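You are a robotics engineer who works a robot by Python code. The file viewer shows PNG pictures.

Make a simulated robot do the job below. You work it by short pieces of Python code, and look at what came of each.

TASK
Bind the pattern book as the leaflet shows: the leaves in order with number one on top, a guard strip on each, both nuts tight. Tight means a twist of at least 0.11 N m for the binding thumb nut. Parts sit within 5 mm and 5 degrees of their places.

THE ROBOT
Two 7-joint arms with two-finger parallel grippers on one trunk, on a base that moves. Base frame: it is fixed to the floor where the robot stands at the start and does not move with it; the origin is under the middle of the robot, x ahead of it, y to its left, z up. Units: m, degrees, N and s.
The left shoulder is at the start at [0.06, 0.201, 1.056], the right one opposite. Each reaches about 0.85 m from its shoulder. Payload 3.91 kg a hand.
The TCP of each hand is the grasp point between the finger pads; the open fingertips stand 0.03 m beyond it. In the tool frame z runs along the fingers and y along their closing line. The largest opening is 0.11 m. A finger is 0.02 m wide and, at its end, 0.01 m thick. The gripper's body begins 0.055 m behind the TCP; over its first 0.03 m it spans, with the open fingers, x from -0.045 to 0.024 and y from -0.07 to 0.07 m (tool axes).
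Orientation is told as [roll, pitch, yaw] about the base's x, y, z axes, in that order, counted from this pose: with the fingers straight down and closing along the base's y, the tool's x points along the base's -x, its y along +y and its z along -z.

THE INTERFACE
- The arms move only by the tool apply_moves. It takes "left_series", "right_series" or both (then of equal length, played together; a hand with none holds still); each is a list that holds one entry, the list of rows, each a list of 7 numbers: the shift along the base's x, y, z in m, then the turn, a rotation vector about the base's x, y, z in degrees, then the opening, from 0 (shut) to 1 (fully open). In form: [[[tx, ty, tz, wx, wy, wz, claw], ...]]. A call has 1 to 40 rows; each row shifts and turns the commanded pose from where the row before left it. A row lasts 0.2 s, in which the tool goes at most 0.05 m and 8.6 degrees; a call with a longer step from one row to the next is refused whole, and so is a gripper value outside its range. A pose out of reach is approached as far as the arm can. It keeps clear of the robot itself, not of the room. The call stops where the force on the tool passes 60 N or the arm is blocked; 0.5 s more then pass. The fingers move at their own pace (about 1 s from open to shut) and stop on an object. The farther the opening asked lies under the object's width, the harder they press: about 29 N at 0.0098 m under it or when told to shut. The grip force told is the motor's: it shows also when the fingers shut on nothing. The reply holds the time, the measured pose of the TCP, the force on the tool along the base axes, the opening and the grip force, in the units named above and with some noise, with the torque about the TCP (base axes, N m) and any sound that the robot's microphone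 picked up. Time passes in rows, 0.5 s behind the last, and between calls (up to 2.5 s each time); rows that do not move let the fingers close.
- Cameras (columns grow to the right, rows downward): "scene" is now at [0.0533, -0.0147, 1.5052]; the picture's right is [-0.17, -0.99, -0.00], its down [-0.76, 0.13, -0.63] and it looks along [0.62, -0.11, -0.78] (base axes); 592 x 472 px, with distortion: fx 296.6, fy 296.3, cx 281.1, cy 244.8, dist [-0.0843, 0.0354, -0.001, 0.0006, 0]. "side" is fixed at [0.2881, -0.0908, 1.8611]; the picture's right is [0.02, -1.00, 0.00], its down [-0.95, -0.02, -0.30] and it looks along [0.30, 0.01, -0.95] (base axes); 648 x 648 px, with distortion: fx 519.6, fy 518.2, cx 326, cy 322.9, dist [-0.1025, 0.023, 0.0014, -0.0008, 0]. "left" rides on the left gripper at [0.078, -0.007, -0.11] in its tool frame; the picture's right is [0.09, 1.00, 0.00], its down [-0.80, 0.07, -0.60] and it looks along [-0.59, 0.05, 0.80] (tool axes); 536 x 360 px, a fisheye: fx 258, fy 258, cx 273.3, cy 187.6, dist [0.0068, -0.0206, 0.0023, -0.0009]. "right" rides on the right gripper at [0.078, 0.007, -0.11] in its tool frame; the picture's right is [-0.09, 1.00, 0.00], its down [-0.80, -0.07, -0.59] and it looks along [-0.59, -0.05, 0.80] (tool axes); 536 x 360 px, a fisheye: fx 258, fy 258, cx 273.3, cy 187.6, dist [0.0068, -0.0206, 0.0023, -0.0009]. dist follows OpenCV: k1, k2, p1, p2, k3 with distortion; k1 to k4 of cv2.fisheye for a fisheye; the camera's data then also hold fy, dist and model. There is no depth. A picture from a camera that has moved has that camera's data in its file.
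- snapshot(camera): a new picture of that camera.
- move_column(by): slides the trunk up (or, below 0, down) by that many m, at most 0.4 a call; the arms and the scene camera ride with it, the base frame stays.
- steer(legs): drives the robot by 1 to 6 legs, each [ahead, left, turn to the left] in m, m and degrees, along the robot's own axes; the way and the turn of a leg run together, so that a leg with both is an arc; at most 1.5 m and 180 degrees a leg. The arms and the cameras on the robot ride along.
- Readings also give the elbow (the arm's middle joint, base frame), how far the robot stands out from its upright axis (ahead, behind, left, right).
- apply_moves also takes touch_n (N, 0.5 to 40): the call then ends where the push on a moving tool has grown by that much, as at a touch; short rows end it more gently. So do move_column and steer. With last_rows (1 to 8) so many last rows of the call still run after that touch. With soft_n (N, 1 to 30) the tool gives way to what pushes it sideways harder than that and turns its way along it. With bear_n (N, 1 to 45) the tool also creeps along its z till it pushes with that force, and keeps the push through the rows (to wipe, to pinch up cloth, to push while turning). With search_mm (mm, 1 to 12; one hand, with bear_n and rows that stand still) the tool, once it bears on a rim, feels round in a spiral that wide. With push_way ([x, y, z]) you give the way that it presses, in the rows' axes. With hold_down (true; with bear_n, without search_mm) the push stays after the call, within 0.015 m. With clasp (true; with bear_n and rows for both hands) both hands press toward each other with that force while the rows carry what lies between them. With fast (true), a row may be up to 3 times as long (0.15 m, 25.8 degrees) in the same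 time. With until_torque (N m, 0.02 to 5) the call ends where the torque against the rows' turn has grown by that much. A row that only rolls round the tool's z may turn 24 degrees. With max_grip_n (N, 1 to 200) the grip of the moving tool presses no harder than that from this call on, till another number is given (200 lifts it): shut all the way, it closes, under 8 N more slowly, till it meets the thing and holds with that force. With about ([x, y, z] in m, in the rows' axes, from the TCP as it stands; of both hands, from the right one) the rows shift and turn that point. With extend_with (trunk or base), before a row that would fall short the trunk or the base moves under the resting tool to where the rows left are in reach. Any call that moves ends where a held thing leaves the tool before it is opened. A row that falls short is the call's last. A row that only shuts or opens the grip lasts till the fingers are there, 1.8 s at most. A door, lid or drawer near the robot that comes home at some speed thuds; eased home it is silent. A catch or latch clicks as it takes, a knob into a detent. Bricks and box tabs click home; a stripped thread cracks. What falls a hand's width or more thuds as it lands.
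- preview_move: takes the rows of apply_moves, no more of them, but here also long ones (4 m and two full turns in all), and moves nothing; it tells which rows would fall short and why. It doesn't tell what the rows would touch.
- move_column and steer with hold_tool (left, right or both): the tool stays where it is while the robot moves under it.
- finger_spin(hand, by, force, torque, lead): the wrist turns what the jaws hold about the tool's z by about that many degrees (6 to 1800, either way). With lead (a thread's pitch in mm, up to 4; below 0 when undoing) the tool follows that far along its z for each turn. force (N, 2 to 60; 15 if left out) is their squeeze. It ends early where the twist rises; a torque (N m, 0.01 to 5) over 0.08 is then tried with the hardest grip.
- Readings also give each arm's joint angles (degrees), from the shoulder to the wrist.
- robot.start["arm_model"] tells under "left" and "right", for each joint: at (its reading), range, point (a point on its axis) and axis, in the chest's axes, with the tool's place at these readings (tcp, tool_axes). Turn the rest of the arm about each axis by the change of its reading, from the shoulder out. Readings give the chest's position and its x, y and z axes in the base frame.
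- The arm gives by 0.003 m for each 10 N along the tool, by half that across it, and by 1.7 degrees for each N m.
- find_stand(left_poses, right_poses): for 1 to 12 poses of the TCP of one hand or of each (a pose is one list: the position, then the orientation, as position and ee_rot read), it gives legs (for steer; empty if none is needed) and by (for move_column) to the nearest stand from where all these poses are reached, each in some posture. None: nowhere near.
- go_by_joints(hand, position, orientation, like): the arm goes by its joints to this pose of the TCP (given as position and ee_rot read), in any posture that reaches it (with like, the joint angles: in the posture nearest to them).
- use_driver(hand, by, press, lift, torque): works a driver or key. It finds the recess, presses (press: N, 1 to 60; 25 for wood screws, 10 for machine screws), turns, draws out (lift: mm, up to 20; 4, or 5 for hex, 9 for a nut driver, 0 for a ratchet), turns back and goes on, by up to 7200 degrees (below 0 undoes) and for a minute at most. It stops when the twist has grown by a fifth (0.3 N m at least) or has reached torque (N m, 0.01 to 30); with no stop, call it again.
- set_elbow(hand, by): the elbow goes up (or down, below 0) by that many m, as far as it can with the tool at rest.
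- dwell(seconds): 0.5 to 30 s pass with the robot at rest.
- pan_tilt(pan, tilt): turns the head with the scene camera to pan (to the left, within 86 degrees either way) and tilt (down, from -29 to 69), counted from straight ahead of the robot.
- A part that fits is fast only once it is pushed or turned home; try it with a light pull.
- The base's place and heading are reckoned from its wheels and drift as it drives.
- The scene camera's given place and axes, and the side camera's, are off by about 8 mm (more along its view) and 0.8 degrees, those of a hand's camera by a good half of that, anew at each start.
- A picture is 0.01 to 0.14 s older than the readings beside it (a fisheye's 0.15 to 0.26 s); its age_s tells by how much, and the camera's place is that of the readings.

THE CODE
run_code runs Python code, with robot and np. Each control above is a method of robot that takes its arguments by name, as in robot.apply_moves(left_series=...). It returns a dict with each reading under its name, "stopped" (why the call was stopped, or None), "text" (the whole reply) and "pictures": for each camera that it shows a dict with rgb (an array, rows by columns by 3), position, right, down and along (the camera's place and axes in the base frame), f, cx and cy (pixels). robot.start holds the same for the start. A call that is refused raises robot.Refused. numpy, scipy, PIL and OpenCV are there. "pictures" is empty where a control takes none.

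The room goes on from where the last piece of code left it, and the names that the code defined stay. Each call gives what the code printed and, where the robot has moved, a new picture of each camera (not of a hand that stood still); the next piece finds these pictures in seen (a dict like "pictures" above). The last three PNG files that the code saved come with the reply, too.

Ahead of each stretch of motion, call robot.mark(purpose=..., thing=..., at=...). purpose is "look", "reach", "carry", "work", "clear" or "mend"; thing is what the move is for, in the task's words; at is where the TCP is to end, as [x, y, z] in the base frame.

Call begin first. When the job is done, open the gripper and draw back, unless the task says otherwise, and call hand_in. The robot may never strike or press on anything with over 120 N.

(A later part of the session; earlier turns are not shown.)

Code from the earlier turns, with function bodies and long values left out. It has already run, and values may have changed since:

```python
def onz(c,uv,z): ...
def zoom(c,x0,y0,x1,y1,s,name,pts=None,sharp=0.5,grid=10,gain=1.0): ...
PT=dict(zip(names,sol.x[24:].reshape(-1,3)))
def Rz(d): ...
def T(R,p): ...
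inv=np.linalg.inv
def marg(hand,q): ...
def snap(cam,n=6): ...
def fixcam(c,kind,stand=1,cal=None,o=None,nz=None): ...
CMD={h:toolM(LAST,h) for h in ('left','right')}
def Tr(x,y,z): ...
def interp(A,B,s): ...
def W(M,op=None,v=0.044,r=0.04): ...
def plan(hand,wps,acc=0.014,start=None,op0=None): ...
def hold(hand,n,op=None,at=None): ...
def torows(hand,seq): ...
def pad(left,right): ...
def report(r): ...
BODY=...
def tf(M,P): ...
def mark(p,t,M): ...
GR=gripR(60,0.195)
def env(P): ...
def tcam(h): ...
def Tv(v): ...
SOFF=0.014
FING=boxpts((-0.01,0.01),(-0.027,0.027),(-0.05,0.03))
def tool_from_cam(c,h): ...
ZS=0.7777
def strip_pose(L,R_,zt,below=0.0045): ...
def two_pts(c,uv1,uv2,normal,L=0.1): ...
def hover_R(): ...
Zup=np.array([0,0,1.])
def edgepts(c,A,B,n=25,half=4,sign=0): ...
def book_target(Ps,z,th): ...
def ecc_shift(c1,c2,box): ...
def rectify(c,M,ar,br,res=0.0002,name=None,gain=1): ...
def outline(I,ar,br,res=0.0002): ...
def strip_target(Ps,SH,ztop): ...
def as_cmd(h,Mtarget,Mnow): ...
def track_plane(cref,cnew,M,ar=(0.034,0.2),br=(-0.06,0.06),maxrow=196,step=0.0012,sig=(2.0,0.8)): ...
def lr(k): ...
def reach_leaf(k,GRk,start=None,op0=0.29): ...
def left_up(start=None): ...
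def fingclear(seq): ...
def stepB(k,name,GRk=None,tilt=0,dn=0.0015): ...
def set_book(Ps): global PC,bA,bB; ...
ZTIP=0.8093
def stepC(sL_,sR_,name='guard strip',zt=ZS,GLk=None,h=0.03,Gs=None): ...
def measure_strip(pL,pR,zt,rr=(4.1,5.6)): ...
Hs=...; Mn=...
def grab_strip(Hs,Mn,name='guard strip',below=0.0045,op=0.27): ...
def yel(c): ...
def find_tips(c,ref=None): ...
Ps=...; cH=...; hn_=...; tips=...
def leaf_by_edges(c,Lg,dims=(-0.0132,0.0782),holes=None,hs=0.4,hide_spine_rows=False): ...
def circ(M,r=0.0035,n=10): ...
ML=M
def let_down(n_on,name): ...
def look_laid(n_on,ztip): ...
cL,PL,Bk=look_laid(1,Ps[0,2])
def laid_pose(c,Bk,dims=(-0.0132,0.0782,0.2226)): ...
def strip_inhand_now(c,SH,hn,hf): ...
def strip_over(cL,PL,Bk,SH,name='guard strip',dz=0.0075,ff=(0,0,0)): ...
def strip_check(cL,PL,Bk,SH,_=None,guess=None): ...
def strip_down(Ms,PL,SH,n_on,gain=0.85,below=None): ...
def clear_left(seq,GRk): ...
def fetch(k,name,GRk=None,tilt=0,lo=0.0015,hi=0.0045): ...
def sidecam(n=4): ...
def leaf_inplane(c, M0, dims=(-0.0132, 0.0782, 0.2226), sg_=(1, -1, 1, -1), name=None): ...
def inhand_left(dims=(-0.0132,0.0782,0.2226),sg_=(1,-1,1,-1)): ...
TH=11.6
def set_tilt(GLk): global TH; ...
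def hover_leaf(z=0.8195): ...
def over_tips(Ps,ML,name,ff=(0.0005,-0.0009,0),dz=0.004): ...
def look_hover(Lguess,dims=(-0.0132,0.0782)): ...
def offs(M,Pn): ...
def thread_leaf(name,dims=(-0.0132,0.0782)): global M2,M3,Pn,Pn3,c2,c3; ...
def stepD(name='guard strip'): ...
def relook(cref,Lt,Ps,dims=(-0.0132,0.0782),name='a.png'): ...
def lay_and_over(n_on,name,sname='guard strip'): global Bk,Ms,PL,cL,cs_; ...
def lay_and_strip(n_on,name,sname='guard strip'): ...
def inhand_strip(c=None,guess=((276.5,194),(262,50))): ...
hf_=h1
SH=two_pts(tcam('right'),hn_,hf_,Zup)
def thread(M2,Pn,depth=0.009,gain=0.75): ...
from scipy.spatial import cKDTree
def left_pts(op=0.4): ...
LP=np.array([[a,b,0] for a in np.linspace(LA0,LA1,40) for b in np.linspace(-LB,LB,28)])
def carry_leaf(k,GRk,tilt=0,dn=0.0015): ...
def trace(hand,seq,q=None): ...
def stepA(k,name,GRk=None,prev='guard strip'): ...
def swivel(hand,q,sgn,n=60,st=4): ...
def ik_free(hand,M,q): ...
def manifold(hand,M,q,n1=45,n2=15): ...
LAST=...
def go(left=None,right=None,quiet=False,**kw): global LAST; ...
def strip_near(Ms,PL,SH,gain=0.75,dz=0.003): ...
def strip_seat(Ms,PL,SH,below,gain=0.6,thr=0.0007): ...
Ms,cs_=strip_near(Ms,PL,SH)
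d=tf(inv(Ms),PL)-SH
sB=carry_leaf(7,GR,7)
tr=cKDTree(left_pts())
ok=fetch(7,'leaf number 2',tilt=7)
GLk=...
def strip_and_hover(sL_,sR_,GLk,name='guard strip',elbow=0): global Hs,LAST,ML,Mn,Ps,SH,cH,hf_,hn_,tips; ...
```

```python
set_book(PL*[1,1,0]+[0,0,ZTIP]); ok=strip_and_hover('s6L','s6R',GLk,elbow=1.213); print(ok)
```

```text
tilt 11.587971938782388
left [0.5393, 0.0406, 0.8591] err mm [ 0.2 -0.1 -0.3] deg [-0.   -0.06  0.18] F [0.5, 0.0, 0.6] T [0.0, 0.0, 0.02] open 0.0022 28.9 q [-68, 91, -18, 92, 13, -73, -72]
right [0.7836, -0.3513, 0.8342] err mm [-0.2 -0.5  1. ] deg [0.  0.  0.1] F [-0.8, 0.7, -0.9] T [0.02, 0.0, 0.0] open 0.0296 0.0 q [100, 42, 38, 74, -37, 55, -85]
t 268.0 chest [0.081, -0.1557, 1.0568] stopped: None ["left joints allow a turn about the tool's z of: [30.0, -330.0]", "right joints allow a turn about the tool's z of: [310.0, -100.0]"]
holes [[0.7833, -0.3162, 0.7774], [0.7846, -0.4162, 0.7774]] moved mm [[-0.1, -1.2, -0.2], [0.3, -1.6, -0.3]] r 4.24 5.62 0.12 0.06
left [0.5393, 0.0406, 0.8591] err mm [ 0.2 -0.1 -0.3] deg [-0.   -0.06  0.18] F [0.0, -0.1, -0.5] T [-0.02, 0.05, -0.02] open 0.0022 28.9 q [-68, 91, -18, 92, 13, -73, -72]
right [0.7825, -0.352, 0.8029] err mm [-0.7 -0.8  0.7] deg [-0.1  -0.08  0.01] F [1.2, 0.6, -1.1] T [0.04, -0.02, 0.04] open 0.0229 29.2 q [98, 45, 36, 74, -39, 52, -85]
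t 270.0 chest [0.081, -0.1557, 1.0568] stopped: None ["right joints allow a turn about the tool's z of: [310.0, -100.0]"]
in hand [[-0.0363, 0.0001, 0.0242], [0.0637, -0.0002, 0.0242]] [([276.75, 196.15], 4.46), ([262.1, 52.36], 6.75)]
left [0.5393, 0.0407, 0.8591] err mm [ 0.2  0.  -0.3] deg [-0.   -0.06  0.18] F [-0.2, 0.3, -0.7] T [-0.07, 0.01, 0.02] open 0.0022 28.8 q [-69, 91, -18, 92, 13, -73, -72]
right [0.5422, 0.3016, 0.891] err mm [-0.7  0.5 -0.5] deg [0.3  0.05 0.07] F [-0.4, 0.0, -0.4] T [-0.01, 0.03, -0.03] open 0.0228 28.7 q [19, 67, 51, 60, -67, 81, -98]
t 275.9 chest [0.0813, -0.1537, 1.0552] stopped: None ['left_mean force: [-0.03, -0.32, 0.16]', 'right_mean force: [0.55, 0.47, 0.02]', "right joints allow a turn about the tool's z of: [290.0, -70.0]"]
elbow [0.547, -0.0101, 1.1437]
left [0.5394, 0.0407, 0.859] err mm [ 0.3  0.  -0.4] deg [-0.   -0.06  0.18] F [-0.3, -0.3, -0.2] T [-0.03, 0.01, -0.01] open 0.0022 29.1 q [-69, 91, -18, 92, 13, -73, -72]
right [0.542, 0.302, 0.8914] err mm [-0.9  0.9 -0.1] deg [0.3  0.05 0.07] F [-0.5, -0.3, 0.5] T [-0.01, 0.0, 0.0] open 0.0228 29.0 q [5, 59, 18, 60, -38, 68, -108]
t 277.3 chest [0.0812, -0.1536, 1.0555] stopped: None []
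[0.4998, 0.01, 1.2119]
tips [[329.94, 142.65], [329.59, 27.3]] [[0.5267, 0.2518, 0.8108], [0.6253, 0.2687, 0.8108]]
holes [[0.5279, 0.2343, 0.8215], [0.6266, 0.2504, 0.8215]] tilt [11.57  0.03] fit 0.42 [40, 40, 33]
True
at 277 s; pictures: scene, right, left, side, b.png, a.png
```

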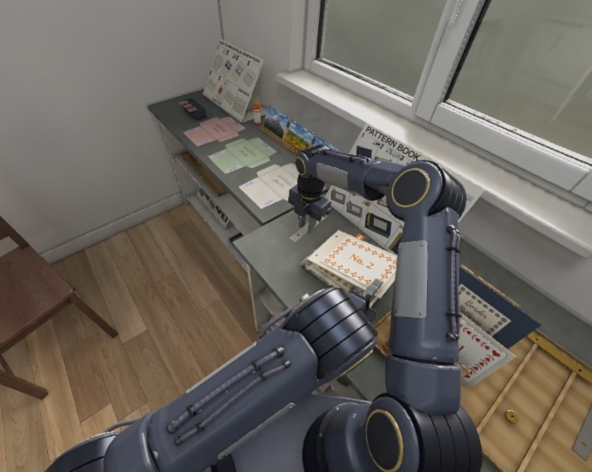

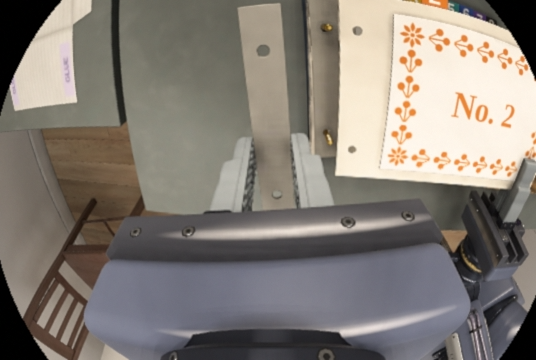

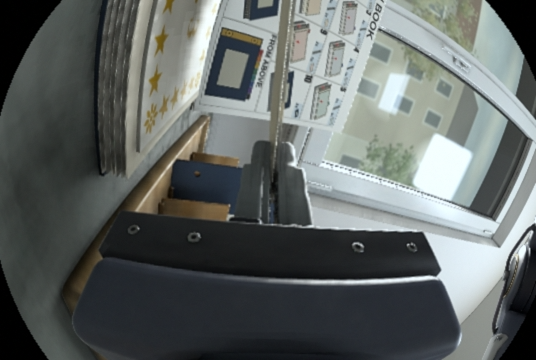

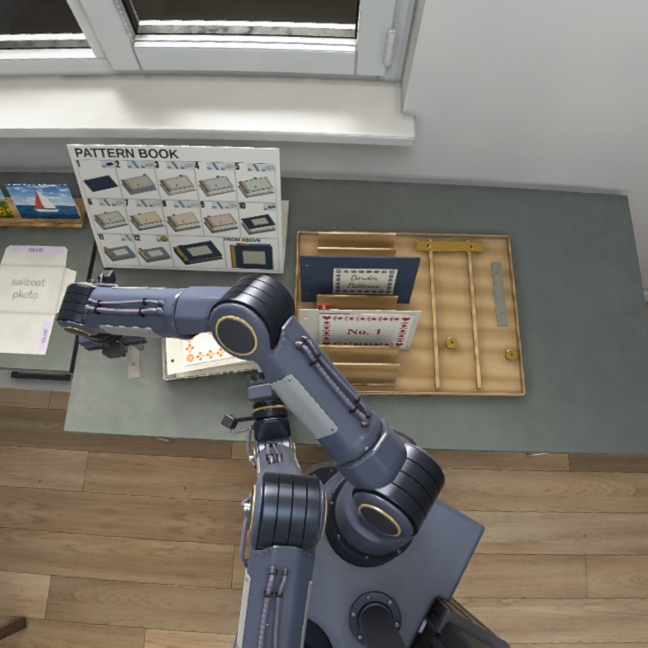

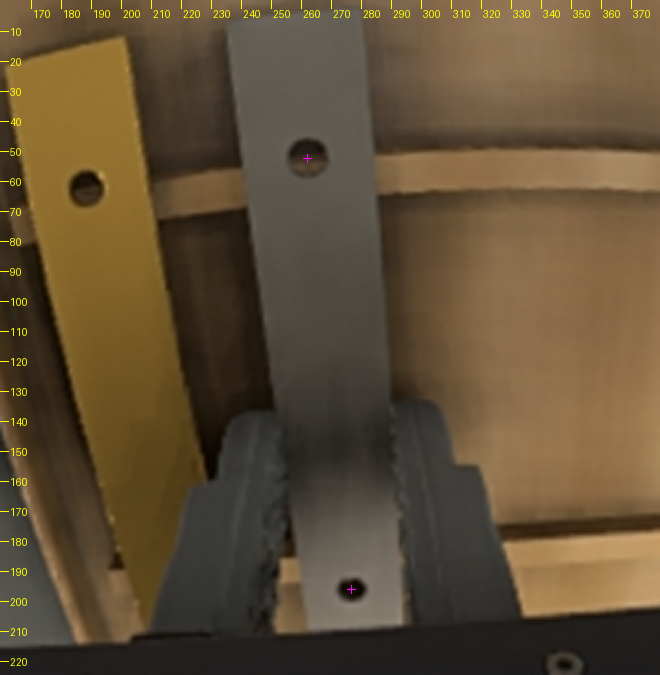

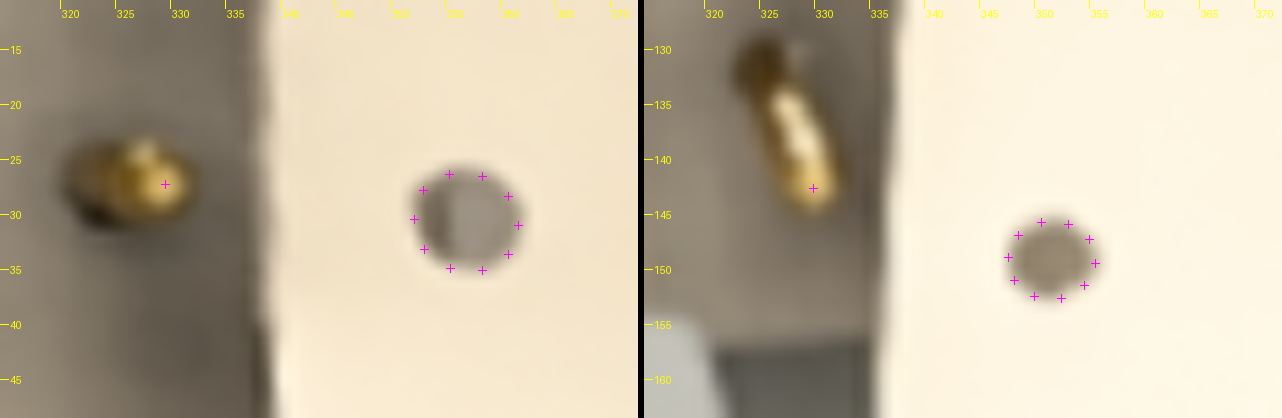

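```python
SH,hn_,hf_=inhand_strip(cH); print(LAST['left_elbow'])
Gin=inv(ML)@CMD['left']; Lt=book_target(Ps,Ps[0,2]-0.009,TH)
p_=robot.preview_move(left_series=[torows('left',plan('left',[W(Lt@Gin),W(Lt@Gin@Tr(0,0,-0.055))]))]); print(p_['text'])
if 'every row' in p_['text']: ok=thread_leaf('leaf number 2'); print(ok)
```

```text
in hand [[-0.0352, 0.0002, 0.0251], [0.0648, 0.0003, 0.0251]] [([276.82, 194.17], 5.64), ([262.83, 50.17], 6.68)]
[0.2531, -0.0408, 1.1564]
every row is in reach
left [0.5377, 0.0579, 0.8526] err mm [-1.6 -1.1 -0.9] deg [-0.01  0.11 -0.02] F [0.0, 0.1, -0.8] T [-0.03, 0.04, 0.01] open 0.0022 28.8 q [-67, 92, -19, 92, 12, -74, -71]
right [0.5419, 0.3017, 0.8913] err mm [-1.   0.6 -0.2] deg [0.3  0.05 0.07] F [-0.5, 0.1, 0.0] T [0.02, -0.01, -0.02] open 0.0228 29.0 q [5, 59, 18, 60, -38, 68, -108]
t 278.6 chest [0.0812, -0.1536, 1.0555] stopped: None ["left joints allow a turn about the tool's z of: [20.0, -330.0]"]
bg shift [-0.1  0. ] tip blob shift [-0.1  0.9] from hole centre 2.94
holes minus tips (a,b,z) mm [[0.25, -1.66, 5.96], [0.27, -1.76, 5.91]] tilt [11.53 -0.02] fit 0.44
TCP z 0.8392503538599525 body clearance [0.019  0.0033 0.2622]
left [0.5386, 0.0577, 0.8388] err mm [-2.  -1.8 -0.5] deg [ 0.18  0.16 -0.03] F [-0.5, 0.2, -0.5] T [-0.04, 0.02, -0.15] open 0.0022 29.3 q [-66, 94, -19, 90, 12, -74, -71]
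right [0.5419, 0.3018, 0.8913] err mm [-1.   0.7 -0.2] deg [0.3  0.05 0.07] F [0.7, 0.1, 0.2] T [0.01, 0.04, 0.0] open 0.0228 29.0 q [5, 59, 18, 60, -38, 68, -108]
t 280.3 chest [0.0813, -0.1536, 1.0555] stopped: None ["left joints allow a turn about the tool's z of: [20.0, -320.0]"]
bg shift [-0.11  0.02] tip blob shift [-0.91  0.02] from hole centre 1.47
holes minus tips (a,b,z) mm [[0.77, -1.23, -9.01], [0.73, -1.2, -9.05]] tilt [11.67 -0.03] fit 0.45
True
at 281 s; pictures: scene, left, side, a.png, b.png
```

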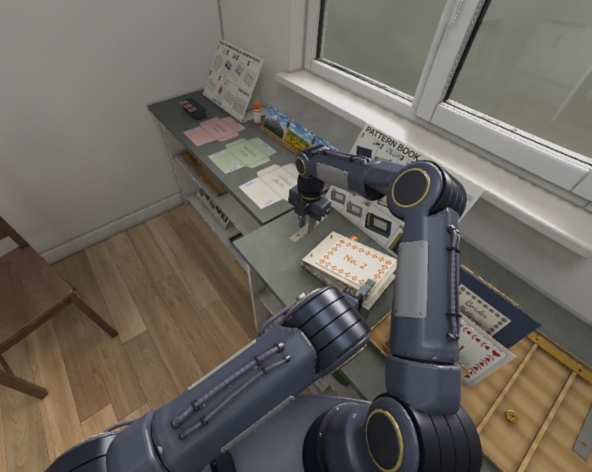

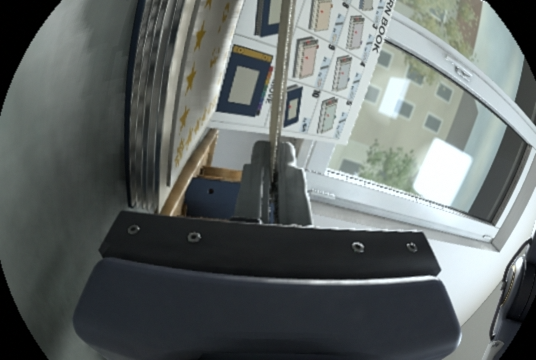

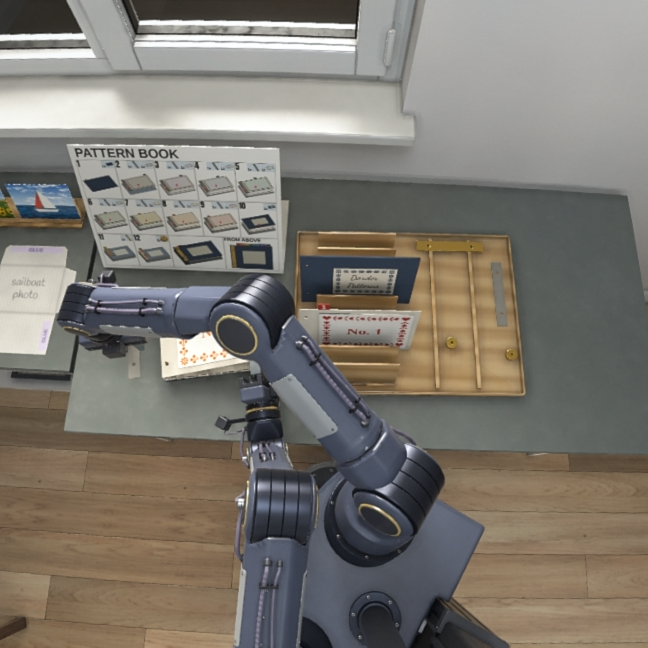

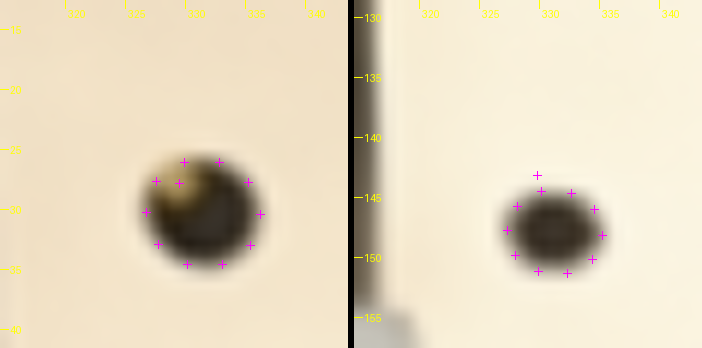

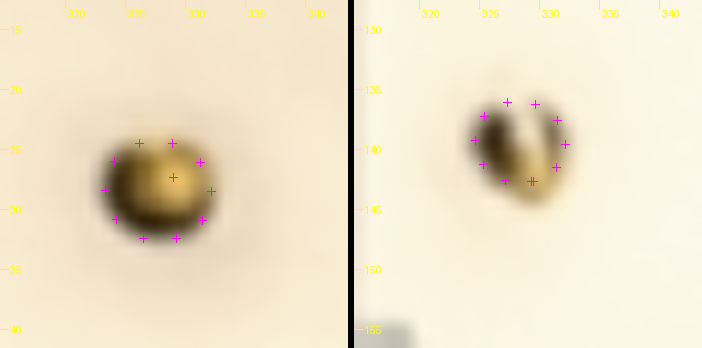

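```python
SH=two_pts(tcam('right'),np.array([276.8,194.7]),np.array([262.83,50.17]),Zup); print(SH)
ok=lay_and_over(6,'leaf number 2'); print(ok)
```

```text
[[-0.0351  0.0002  0.0244]
 [ 0.0649  0.0003  0.0244]]
opening 0.6065000716132202
left [0.4861, 0.0492, 0.8393] err mm [-0.3 -0.8  0.1] deg [ 0.39  0.1  -0.01] F [0.3, 0.3, 0.3] T [-0.01, 0.0, -0.03] open 0.0669 0.1 q [-68, 93, -18, 101, 13, -84, -70]
right [0.5419, 0.3017, 0.8913] err mm [-1.   0.6 -0.2] deg [0.3  0.05 0.07] F [-0.7, -0.2, -0.2] T [-0.03, 0.01, 0.02] open 0.0228 29.4 q [5, 59, 18, 60, -38, 68, -108]
t 284.0 chest [0.0811, -0.1537, 1.0555] stopped: None ["left joints allow a turn about the tool's z of: [20.0, -330.0]"]
tips [[329.91, 141.94], [329.38, 27.3]] [[0.527, 0.2515, 0.81], [0.6252, 0.2685, 0.81]] z by spacing 0.8092
below tips 23.0 expected 20.9 offset [-0.  -1.4] yaw -0.95 tilt [0.22 0.06] 0.62
left [0.4861, 0.0495, 0.8392] err mm [-0.3 -0.5 -0. ] deg [ 0.4   0.1  -0.11] F [-0.5, 0.2, 1.1] T [-0.02, -0.01, 0.01] open 0.0669 0.1 q [-68, 93, -18, 101, 13, -84, -70]
right [0.5613, 0.2553, 0.84] err mm [-0.2  0.4 -1.1] deg [-0.05  0.17 -0.05] F [-0.5, -1.0, 0.7] T [0.0, 0.01, 0.03] open 0.0228 28.7 q [11, 58, 16, 70, -40, 59, -108]
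t 285.7 chest [0.0812, -0.1537, 1.0555] stopped: None ["right joints allow a turn about the tool's z of: [170.0, -70.0]"]
tips minus holes (tool) mm [[-0.24, -0.37, 8.0], [-0.62, -0.53, 7.83]] rms 0.33 adj [-2.4  0.9 -1.9] [ 0.07  0.01 -0.14]
True
at 286 s; pictures: scene, right, left, side, c.png, a.png
```

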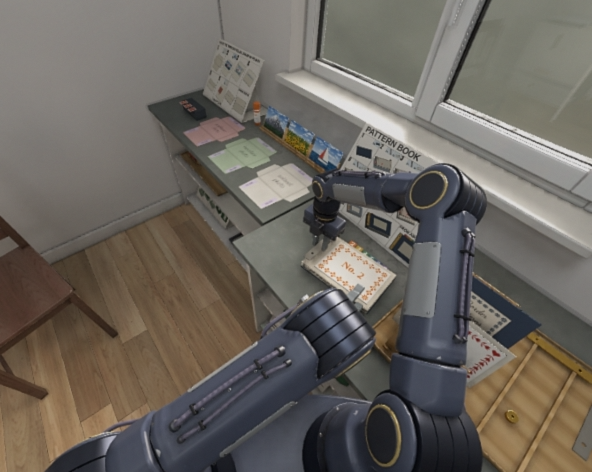

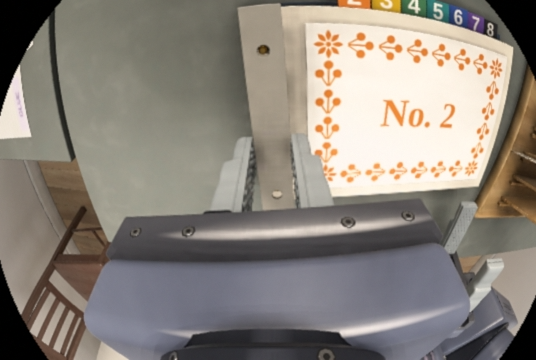

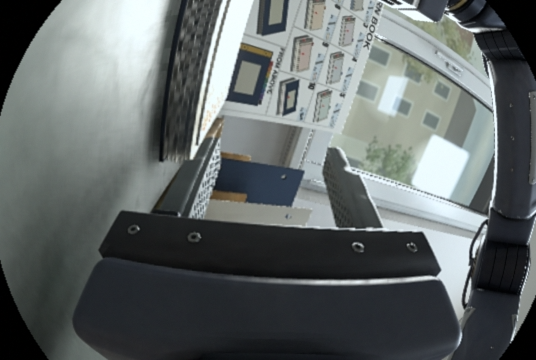

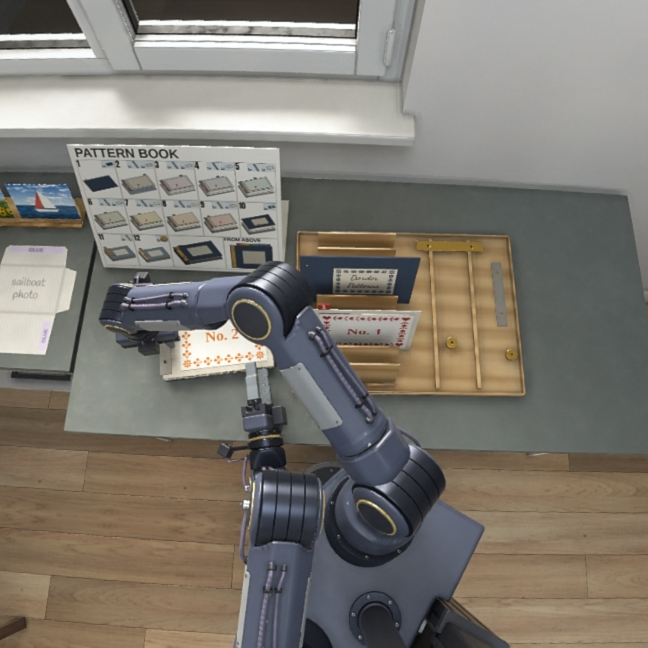

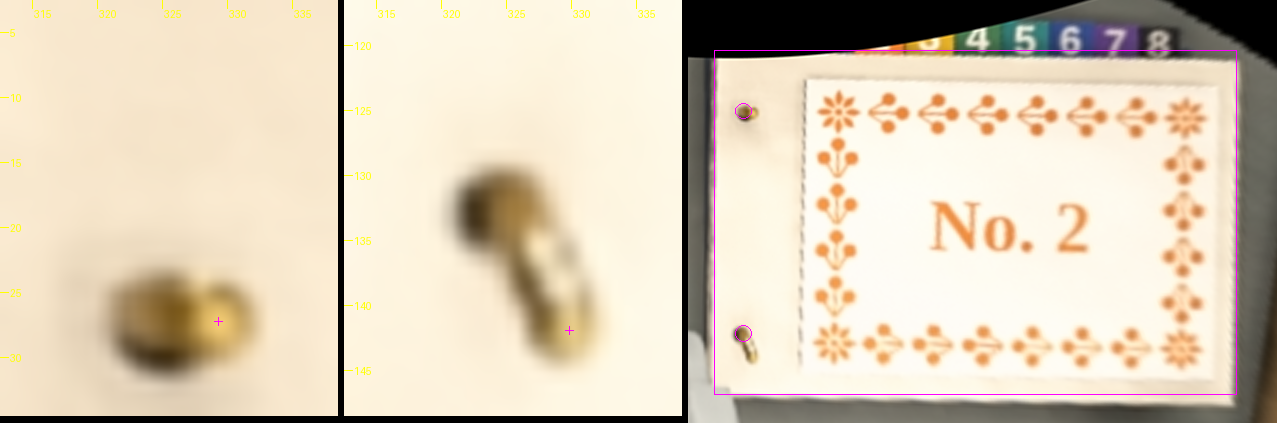

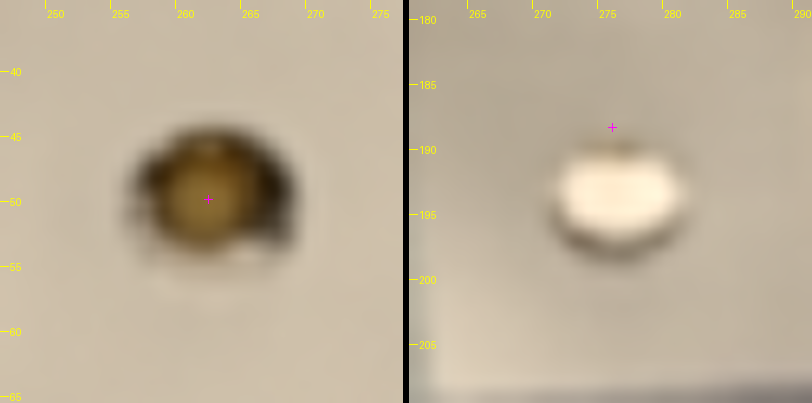

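```python
r=strip_seat(Ms,PL,SH,0.022,thr=0.001)
```

```text
left [0.4862, 0.0494, 0.8392] err mm [-0.2 -0.6 -0. ] deg [ 0.4   0.1  -0.11] F [0.1, 0.4, -0.2] T [0.02, 0.0, 0.03] open 0.0669 0.1 q [-68, 93, -18, 101, 13, -84, -70]
right [0.5611, 0.2567, 0.8186] err mm [-0.4  2.  -0.1] deg [ 0.13  0.1  -0.04] F [-0.6, 0.2, -0.3] T [0.02, -0.03, -0.04] open 0.0229 28.9 q [12, 60, 15, 70, -41, 56, -108]
t 287.2 chest [0.0812, -0.1537, 1.0555] stopped: None ["right joints allow a turn about the tool's z of: [170.0, -70.0]"]
at 287 s; pictures: scene, right, side, b.png
```

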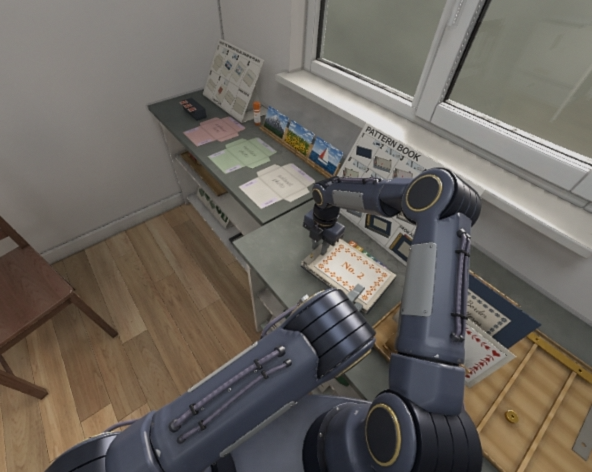

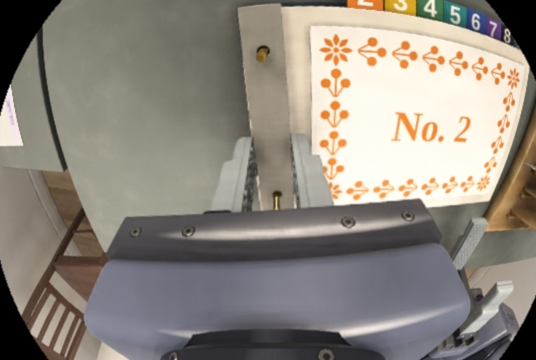

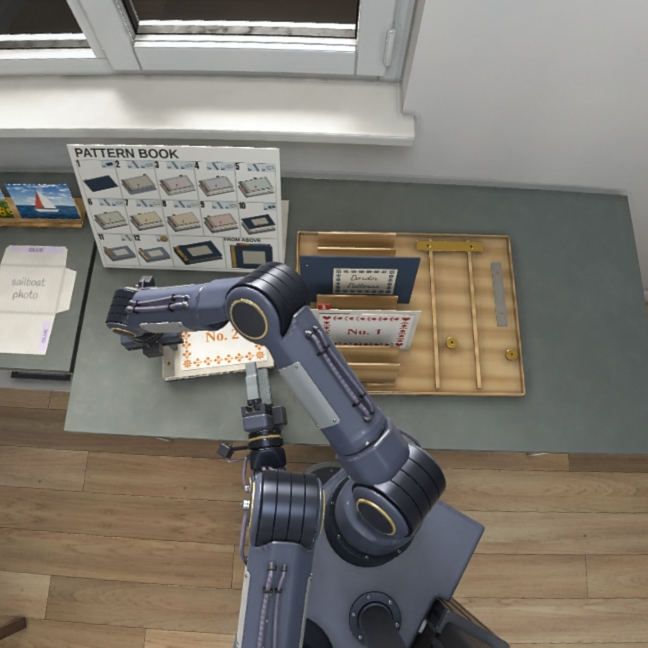

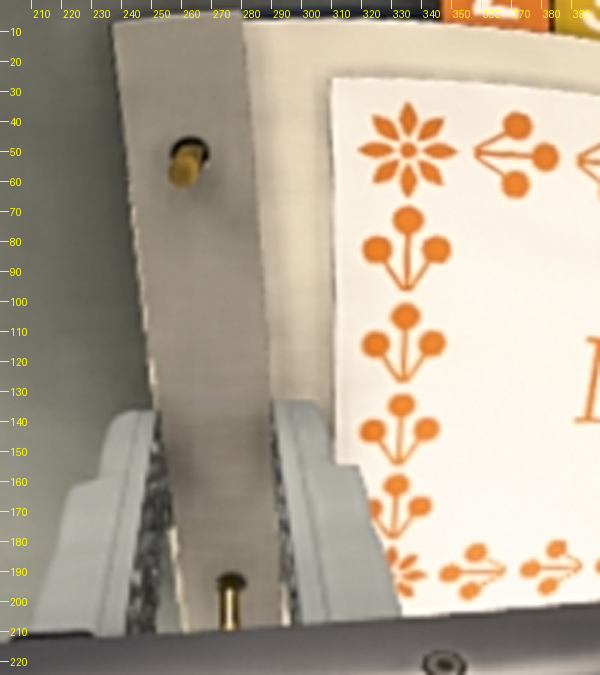

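```python
sB=carry_leaf(2,GR); print(min(tr.query(tf(M@inv(GR),LP))[0].min() for M,_ in sB[:-4]), min(env(tf(M@inv(GR),LP))[0] for M,_ in sB[9:]))
sA=reach_leaf(2,GR); i0=next(i for i,(M,_) in enumerate(sA) if M[1,3]<-0.1); sL=hold('left',i0)+left_up(); l_,r_=pad(sL,sA)
p_=robot.preview_move(left_series=[torows('left',l_)],right_series=[torows('right',r_)]); print(p_['text'])
if 'every row' in p_['text']:
    ok=fetch(2,'leaf number 1'); print(ok)
    if ok: GLk=inhand_left(); print(GLk.round(4))
```

```text
0.03215785434718568 0.026590172854111915
every row is in reach
left [0.5528, 0.0633, 0.982] err mm [-1.3 -1.  -0.1] deg [0.14 0.09 0.27] F [-0.3, 0.3, -0.4] T [0.03, 0.02, 0.02] open 0.0449 0.0 q [-56, 89, -33, 77, -31, -98, -43]
right [0.6113, -0.234, 0.914] err mm [ 0.2  0.6 -0.1] deg [-0.02  0.04  0.22] F [0.0, 0.2, 0.4] T [-0.03, 0.01, -0.03] open 0.0023 29.3 q [73, 16, -9, 105, 25, 65, -123]
t 294.5 chest [0.0809, -0.155, 1.056] stopped: None ['left_mean force: [0.0, 0.07, -0.11]', 'right_mean force: [-0.04, -0.04, 0.05]', "left joints allow a turn about the tool's z of: [120.0, -230.0]", "right joints allow a turn about the tool's z of: [330.0, -50.0]"]
left [0.5521, 0.0644, 0.9827] err mm [-2.   0.1  0.6] deg [-0.12 -0.45  0.18] F [-0.8, -0.6, 0.6] T [-0.09, -0.18, 0.02] open 0.0027 28.9 q [-56, 89, -33, 77, -31, -98, -43]
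right [0.6695, -0.0024, 1.0337] err mm [1.5 1.  0.9] deg [-0.37 -0.26  0.05] F [1.0, -0.2, -0.9] T [-0.05, 0.08, -0.03] open 0.0023 28.8 q [54, 24, 0, 88, 50, 84, -40]
t 300.6 chest [0.0811, -0.1546, 1.0557] stopped: None ['left_mean force: [-0.34, -0.02, 1.06]', 'right_mean force: [0.07, 0.28, -1.22]', "left joints allow a turn about the tool's z of: [130.0, -230.0]", "right joints allow a turn about the tool's z of: [220.0, -140.0]"]
True
in-plane mm,mm,deg [-4.07  2.19  0.35] fit 0.59
[[-1.     -0.      0.0076  0.1979]
 [ 0.0076  0.      1.     -0.0708]
 [ 0.      1.     -0.      0.0003]
 [ 0.      0.      0.      1.    ]]
at 301 s; pictures: scene, right, left, side, b.png
```

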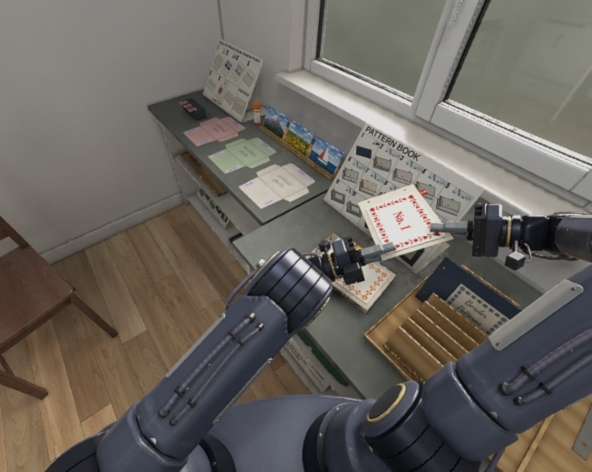

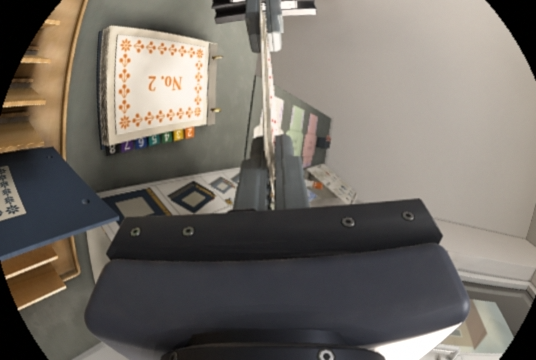

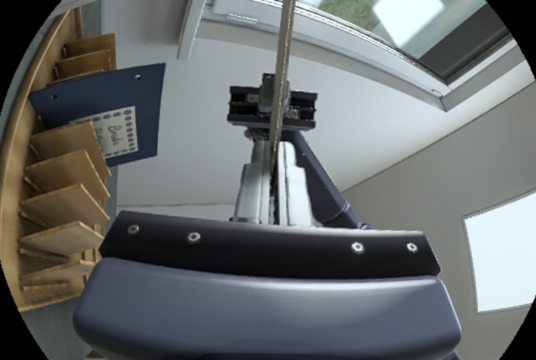

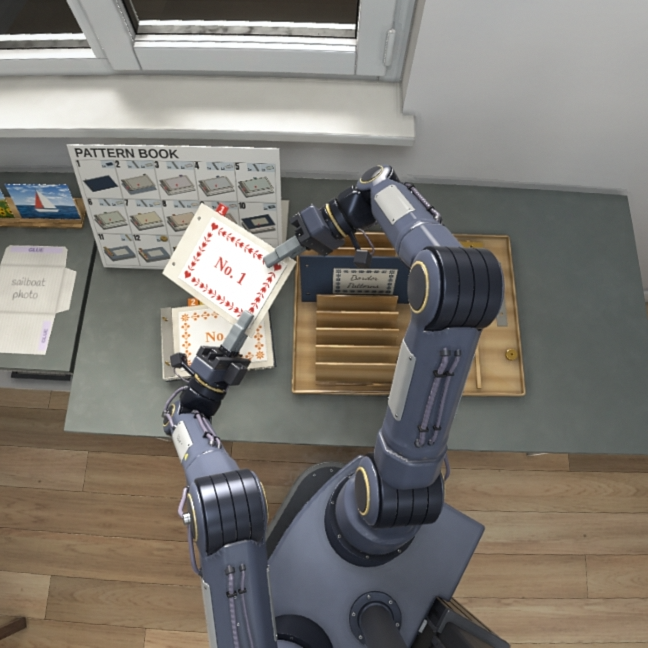

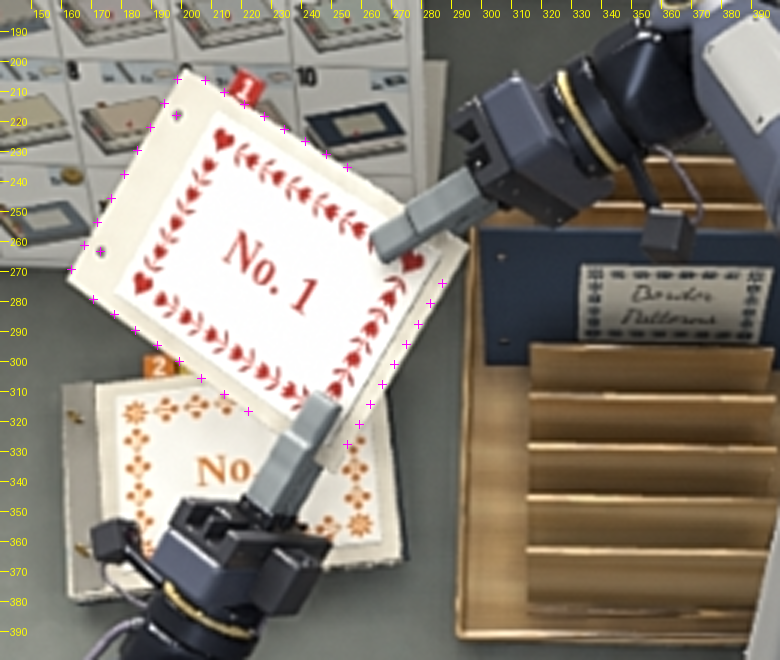

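```python
set_book(PL*[1,1,0]+[0,0,ZTIP]); set_tilt(GLk)
Gf=strip_pose(PT['fF'],PT['fN'],0.769,0.002); print(Gf.round(3),SOFF)
r=stepC('fF','fN',GLk=GLk,Gs=Gf,h=0.03)
if r and not r['stopped']:
    Hs,Mn=measure_strip(PT['fF'],PT['fN'],0.769); print(r['right_elbow'],r['left_elbow'])
```

```text
tilt 11.562170683564275
[[-1.    -0.019  0.     0.73 ]
 [-0.019  1.     0.    -0.475]
 [-0.     0.    -1.     0.797]
 [ 0.     0.     0.     1.   ]] 0.014
left [0.5363, 0.0362, 0.8602] err mm [-1.1 -2.1  0.7] deg [ 0.21 -0.27  0.32] F [-0.1, 0.1, 0.9] T [-0.06, 0.03, 0.0] open 0.0026 28.8 q [-72, 92, -21, 93, 16, -73, -69]
right [0.7318, -0.473, 0.8251] err mm [ 1.8  1.9 -1.9] deg [-0.31  0.39  0.43] F [-0.8, 0.4, -1.2] T [0.0, 0.04, 0.01] open 0.0298 0.0 q [79, 40, -23, 73, 20, 51, -45]
t 305.7 chest [0.0814, -0.1546, 1.0555] stopped: None ["left joints allow a turn about the tool's z of: [10.0, -330.0]", "right joints allow a turn about the tool's z of: [240.0, -170.0]"]
holes [[0.7636, -0.4729, 0.7703], [0.6637, -0.4754, 0.7703]] moved mm [[-2.7, 1.2, 1.2], [-2.1, 0.6, 1.3]] r 4.14 6.17 0.09 0.09
[0.5536, -0.3059, 1.2259] [0.2519, -0.06, 1.1564]
at 306 s; pictures: scene, right, left, side, a.png
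```

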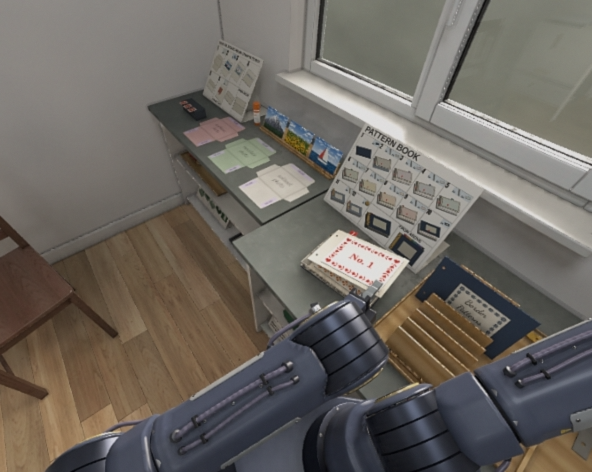

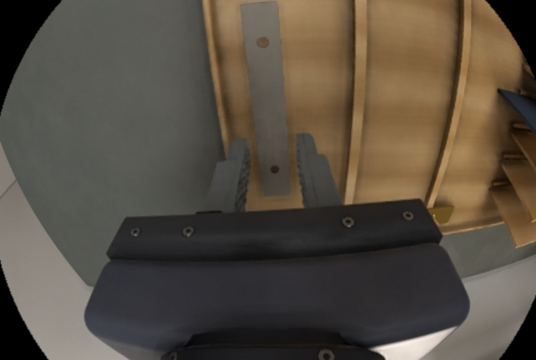

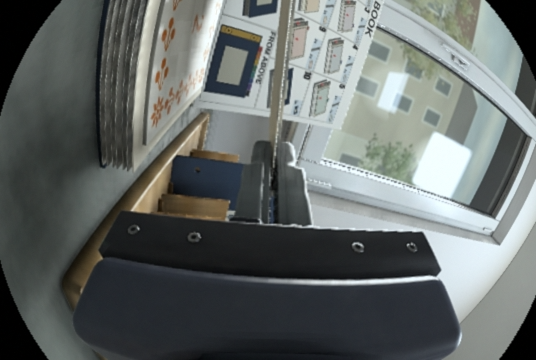

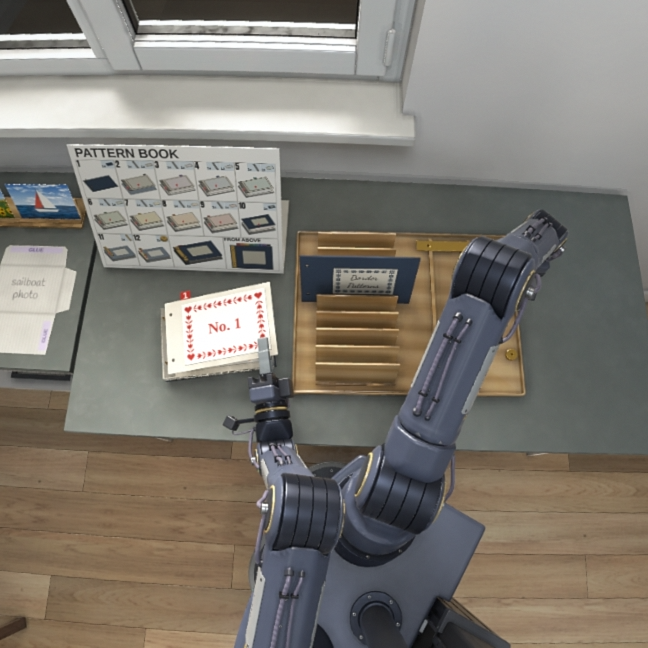

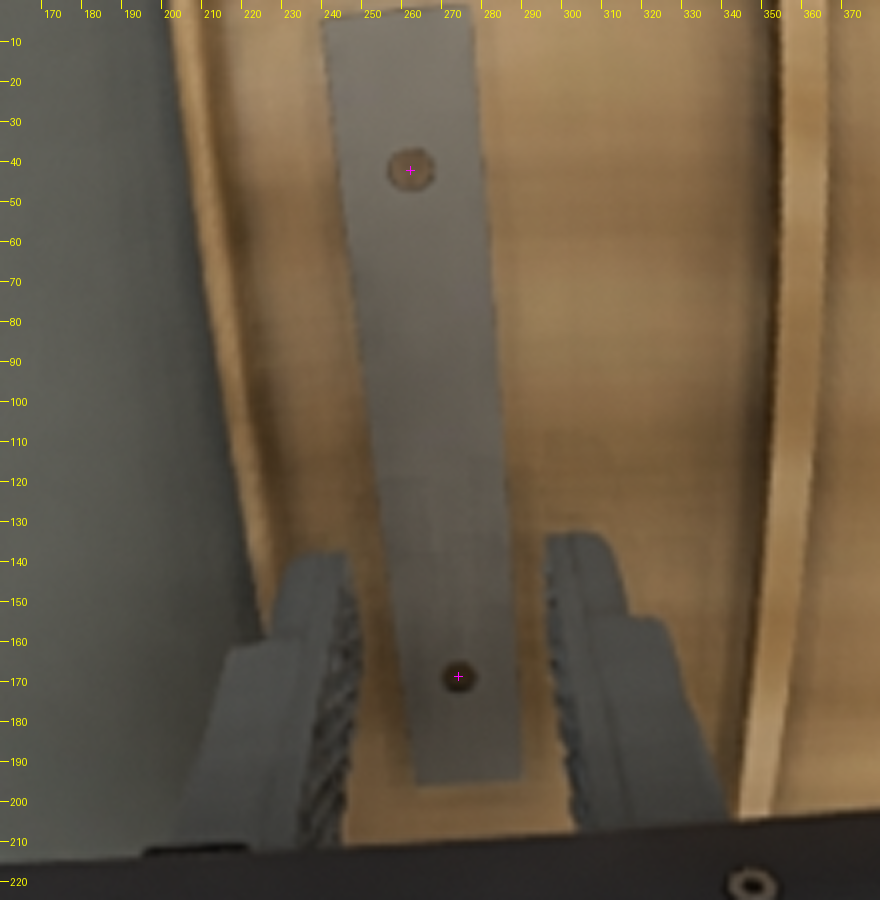

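```python
c=fixcam(snap('right'),'right'); Mn=tool_from_cam(c,'right')
for z in (0.768,0.775,0.782):
    print(z,'inner base',tf(inv(Mn),onz(c,np.array([[216,20],[223,90],[230,150.]]),z))[:,1].round(4),'top inner',tf(inv(Mn),onz(c,np.array([[211,20],[219,90],[228,150.]]),z))[:,1].round(4),'outer',tf(inv(Mn),onz(c,np.array([[204,20],[215,90],[224,150.]]),z))[:,1].round(4))
print(tf(inv(Mn),Hs))
Ct=T(np.array(LAST['chest axes']).T,LAST['chest position']); ql=np.array(LAST['left_joint angles'])
for sg in (1,-1):
    for q_,e_ in swivel('left',ql,sg,16,4)[1::2]: print(sg,q_.round(),e_.round(3),marg('left',q_).min().round())
def strip_carry2(Gs,target):
    up_=Tr(0,0,0.19)@Gs; up_[2,3]=1.0; ov=target.copy(); ov[2,3]=1.0
    up_=T(Rz(25)@up_[:3,:3],up_[:3,3]); m1=T(Rz(80)@Gs[:3,:3],[0.64,-0.26,1.025]); m2=T(Rz(135)@Gs[:3,:3],[0.58,-0.03,1.025])
    return plan('right',[W(Tr(0,0,0.03)@Gs,0,v=0.02,r=0.008),W(up_,0,r=0.06),W(m1,0,r=0.1),W(m2,0,r=0.1),W(ov,0,r=0.08),W(target,0,v=0.035)],start=Gs)
sR=strip_carry2(CMD['right'],hover_R()); print(len(sR),robot.preview_move(right_series=[torows('right',sR)])['text'])
print(min(env(tf(M,FING))[0] for M,_ in sR),min(env(tf(M,BODY))[0] for M,_ in sR))
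```

```text
0.768 inner base [-0.0302 -0.0325 -0.0352] top inner [-0.0336 -0.0354 -0.0368] outer [-0.0383 -0.0383 -0.0401]
0.775 inner base [-0.0287 -0.0309 -0.0336] top inner [-0.032  -0.0337 -0.0351] outer [-0.0366 -0.0365 -0.0382]
0.782 inner base [-0.0273 -0.0294 -0.0319] top inner [-0.0304 -0.0321 -0.0334] outer [-0.0348 -0.0348 -0.0364]
[[-0.0329 -0.0013  0.0557]
 [ 0.0671 -0.0011  0.0563]]
1 [-68.  91. -17.  93.  13. -74. -74.] [ 0.253 -0.037  1.159] 27.0
1 [-64.  90. -12.  93.  10. -75. -78.] [ 0.254 -0.013  1.161] 28.0
1 [-60.  89.  -8.  93.   7. -76. -83.] [0.254 0.011 1.161] 29.0
1 [-56.  89.  -4.  93.   5. -76. -87.] [0.252 0.035 1.159] 29.0
1 [-52.  88.   1.  93.   2. -77. -92.] [0.25  0.059 1.155] 30.0
1 [-48.  89.   5.  93.  -1. -77. -96.] [0.246 0.082 1.149] 29.0
1 [ -44.   89.    9.   93.   -4.  -76. -101.] [0.241 0.104 1.14 ] 29.0
1 [ -40.   90.   14.   93.   -7.  -76. -106.] [0.236 0.125 1.13 ] 28.0
-1 [-76.  94. -25.  93.  18. -72. -65.] [ 0.249 -0.085  1.147] 24.0
-1 [-80.  96. -29.  93.  21. -70. -60.] [ 0.245 -0.108  1.138] 22.0
-1 [-83.  98. -33.  93.  23. -69. -55.] [ 0.239 -0.13   1.126] 20.0
-1 [-87. 100. -37.  93.  25. -67. -51.] [ 0.233 -0.15   1.113] 18.0
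-1 [-90. 103. -40.  93.  27. -65. -46.] [ 0.226 -0.169  1.097] 15.0
-1 [-94. 106. -44.  93.  30. -62. -42.] [ 0.218 -0.186  1.08 ] 12.0
-1 [-97. 109. -48.  93.  31. -60. -37.] [ 0.209 -0.201  1.06 ] 9.0
-1 [-100.  112.  -51.   93.   33.  -57.  -32.] [ 0.199 -0.213  1.04 ] 6.0
33 every row is in reach
0.055821444416745664 0.13339612114775323
at 306 s; pictures: scene, side
```

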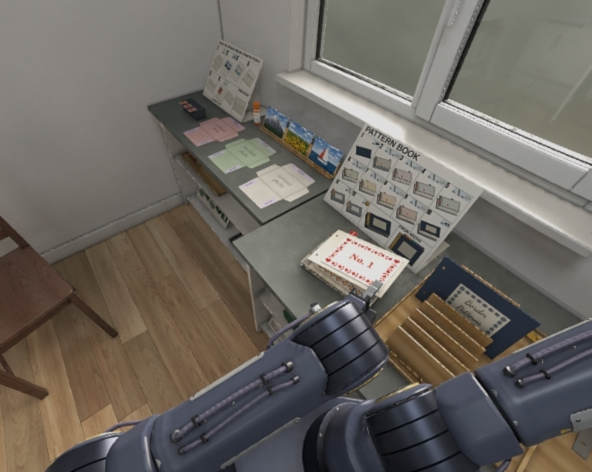

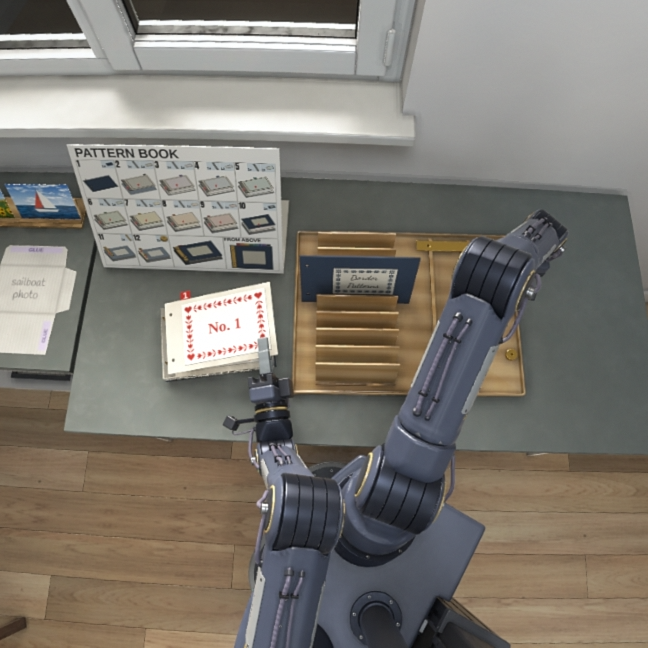

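```python
Hs,Mn=measure_strip(PT['fF'],PT['fN'],0.769)
Gs=as_cmd('right',strip_pose(Hs[0],Hs[1],Hs[0,2],0.002),Mn); print(Gs[:3,3]); mark('reach','guard strip',Gs)
s=plan('right',[W(Tr(0,0,0.012)@Gs,0.26,v=0.012,r=0.004),W(Tr(0,0,0.003)@Gs,0.26,v=0.008)],acc=0.006)
r=go(right=s)
if not r['stopped'] and r['right_contact_force'][2]<2:
    r=go(right=[(Tr(0,0,0.003-0.0008*i)@Gs,0.26) for i in range(1,9)],touch_n=2.5); print(r['text'][-700:])
c=snap('right'); zoom(c,180,0,360,225,4,'a.png',gain=1.4)
```

```text
holes [[0.7636, -0.473, 0.7703], [0.6636, -0.4754, 0.7703]] moved mm [[-2.7, 1.2, 1.2], [-2.1, 0.6, 1.4]] r 4.14 6.16 0.09 0.08
[ 0.7266 -0.4762  0.7991]
left [0.5363, 0.0361, 0.8601] err mm [-1.1 -2.2  0.6] deg [ 0.21 -0.27  0.32] F [0.1, -0.1, -0.4] T [-0.02, 0.02, 0.02] open 0.0026 28.9 q [-72, 92, -21, 93, 16, -73, -69]
right [0.7271, -0.4737, 0.802] err mm [ 0.5  2.5 -0.1] deg [-0.25  0.01  0.08] F [-0.4, 0.1, 0.4] T [0.01, 0.03, -0.01] open 0.0298 0.1 q [80, 42, -22, 74, 22, 48, -46]
t 307.2 chest [0.0815, -0.1546, 1.0555] stopped: None ["right joints allow a turn about the tool's z of: [240.0, -170.0]"]
left [0.5363, 0.0361, 0.8602] err mm [-1.1 -2.2  0.7] deg [ 0.21 -0.27  0.32] F [0.2, 0.4, -0.3] T [-0.03, 0.01, 0.01] open 0.0026 29.3 q [-72, 92, -21, 93, 16, -73, -69]
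right [0.7256, -0.475, 0.7963] err mm [-1.   1.2  0.6] deg [-0.25  0.01  0.08] F [0.0, 0.2, 0.8] T [-0.01, 0.01, 0.02] open 0.0298 0.1 q [81, 42, -22, 74, 22, 47, -47]
t 308.9 chest [0.0814, -0.1546, 1.0555] stopped: None ["right joints allow a turn about the tool's z of: [240.0, -170.0]"]
73.2, -69.1]
left_elbow: [0.2519, -0.06, 1.1564]
right_position: [0.7256, -0.475, 0.7963]
right_ee_rot: [-0.2, -0.3, 1.0]
right_contact_force: [0.0, 0.2, 0.8]
right_wrist_torque: [-0.01, 0.01, 0.02]
right_opening: 0.0298
right_grasp_force: 0.1
right_joint angles: [80.7, 42.2, -21.6, 73.7, 22.0, 47.1, -46.7]
right_elbow: [0.5628, -0.3103, 1.215]
right joints allow a turn about the tool's z of: [240.0, -170.0]
trunk travel left (down, up): [-0.5, 0.09]
robot x, y, heading: [0.0781, -0.1527, 61.2]
stands out: [0.416, 0.287, 0.288, 0.773]
chest position: [0.0814, -0.1546, 1.0555]
chest axes: [[0.4824, 0.876, -0.0007], [-0.876, 0.4824, 0.0026], [0.0026, -0.0006, 1.0]]
head pan, tilt: [-9.6, 50.8]
at 309 s; pictures: scene, right, side, a.png
```

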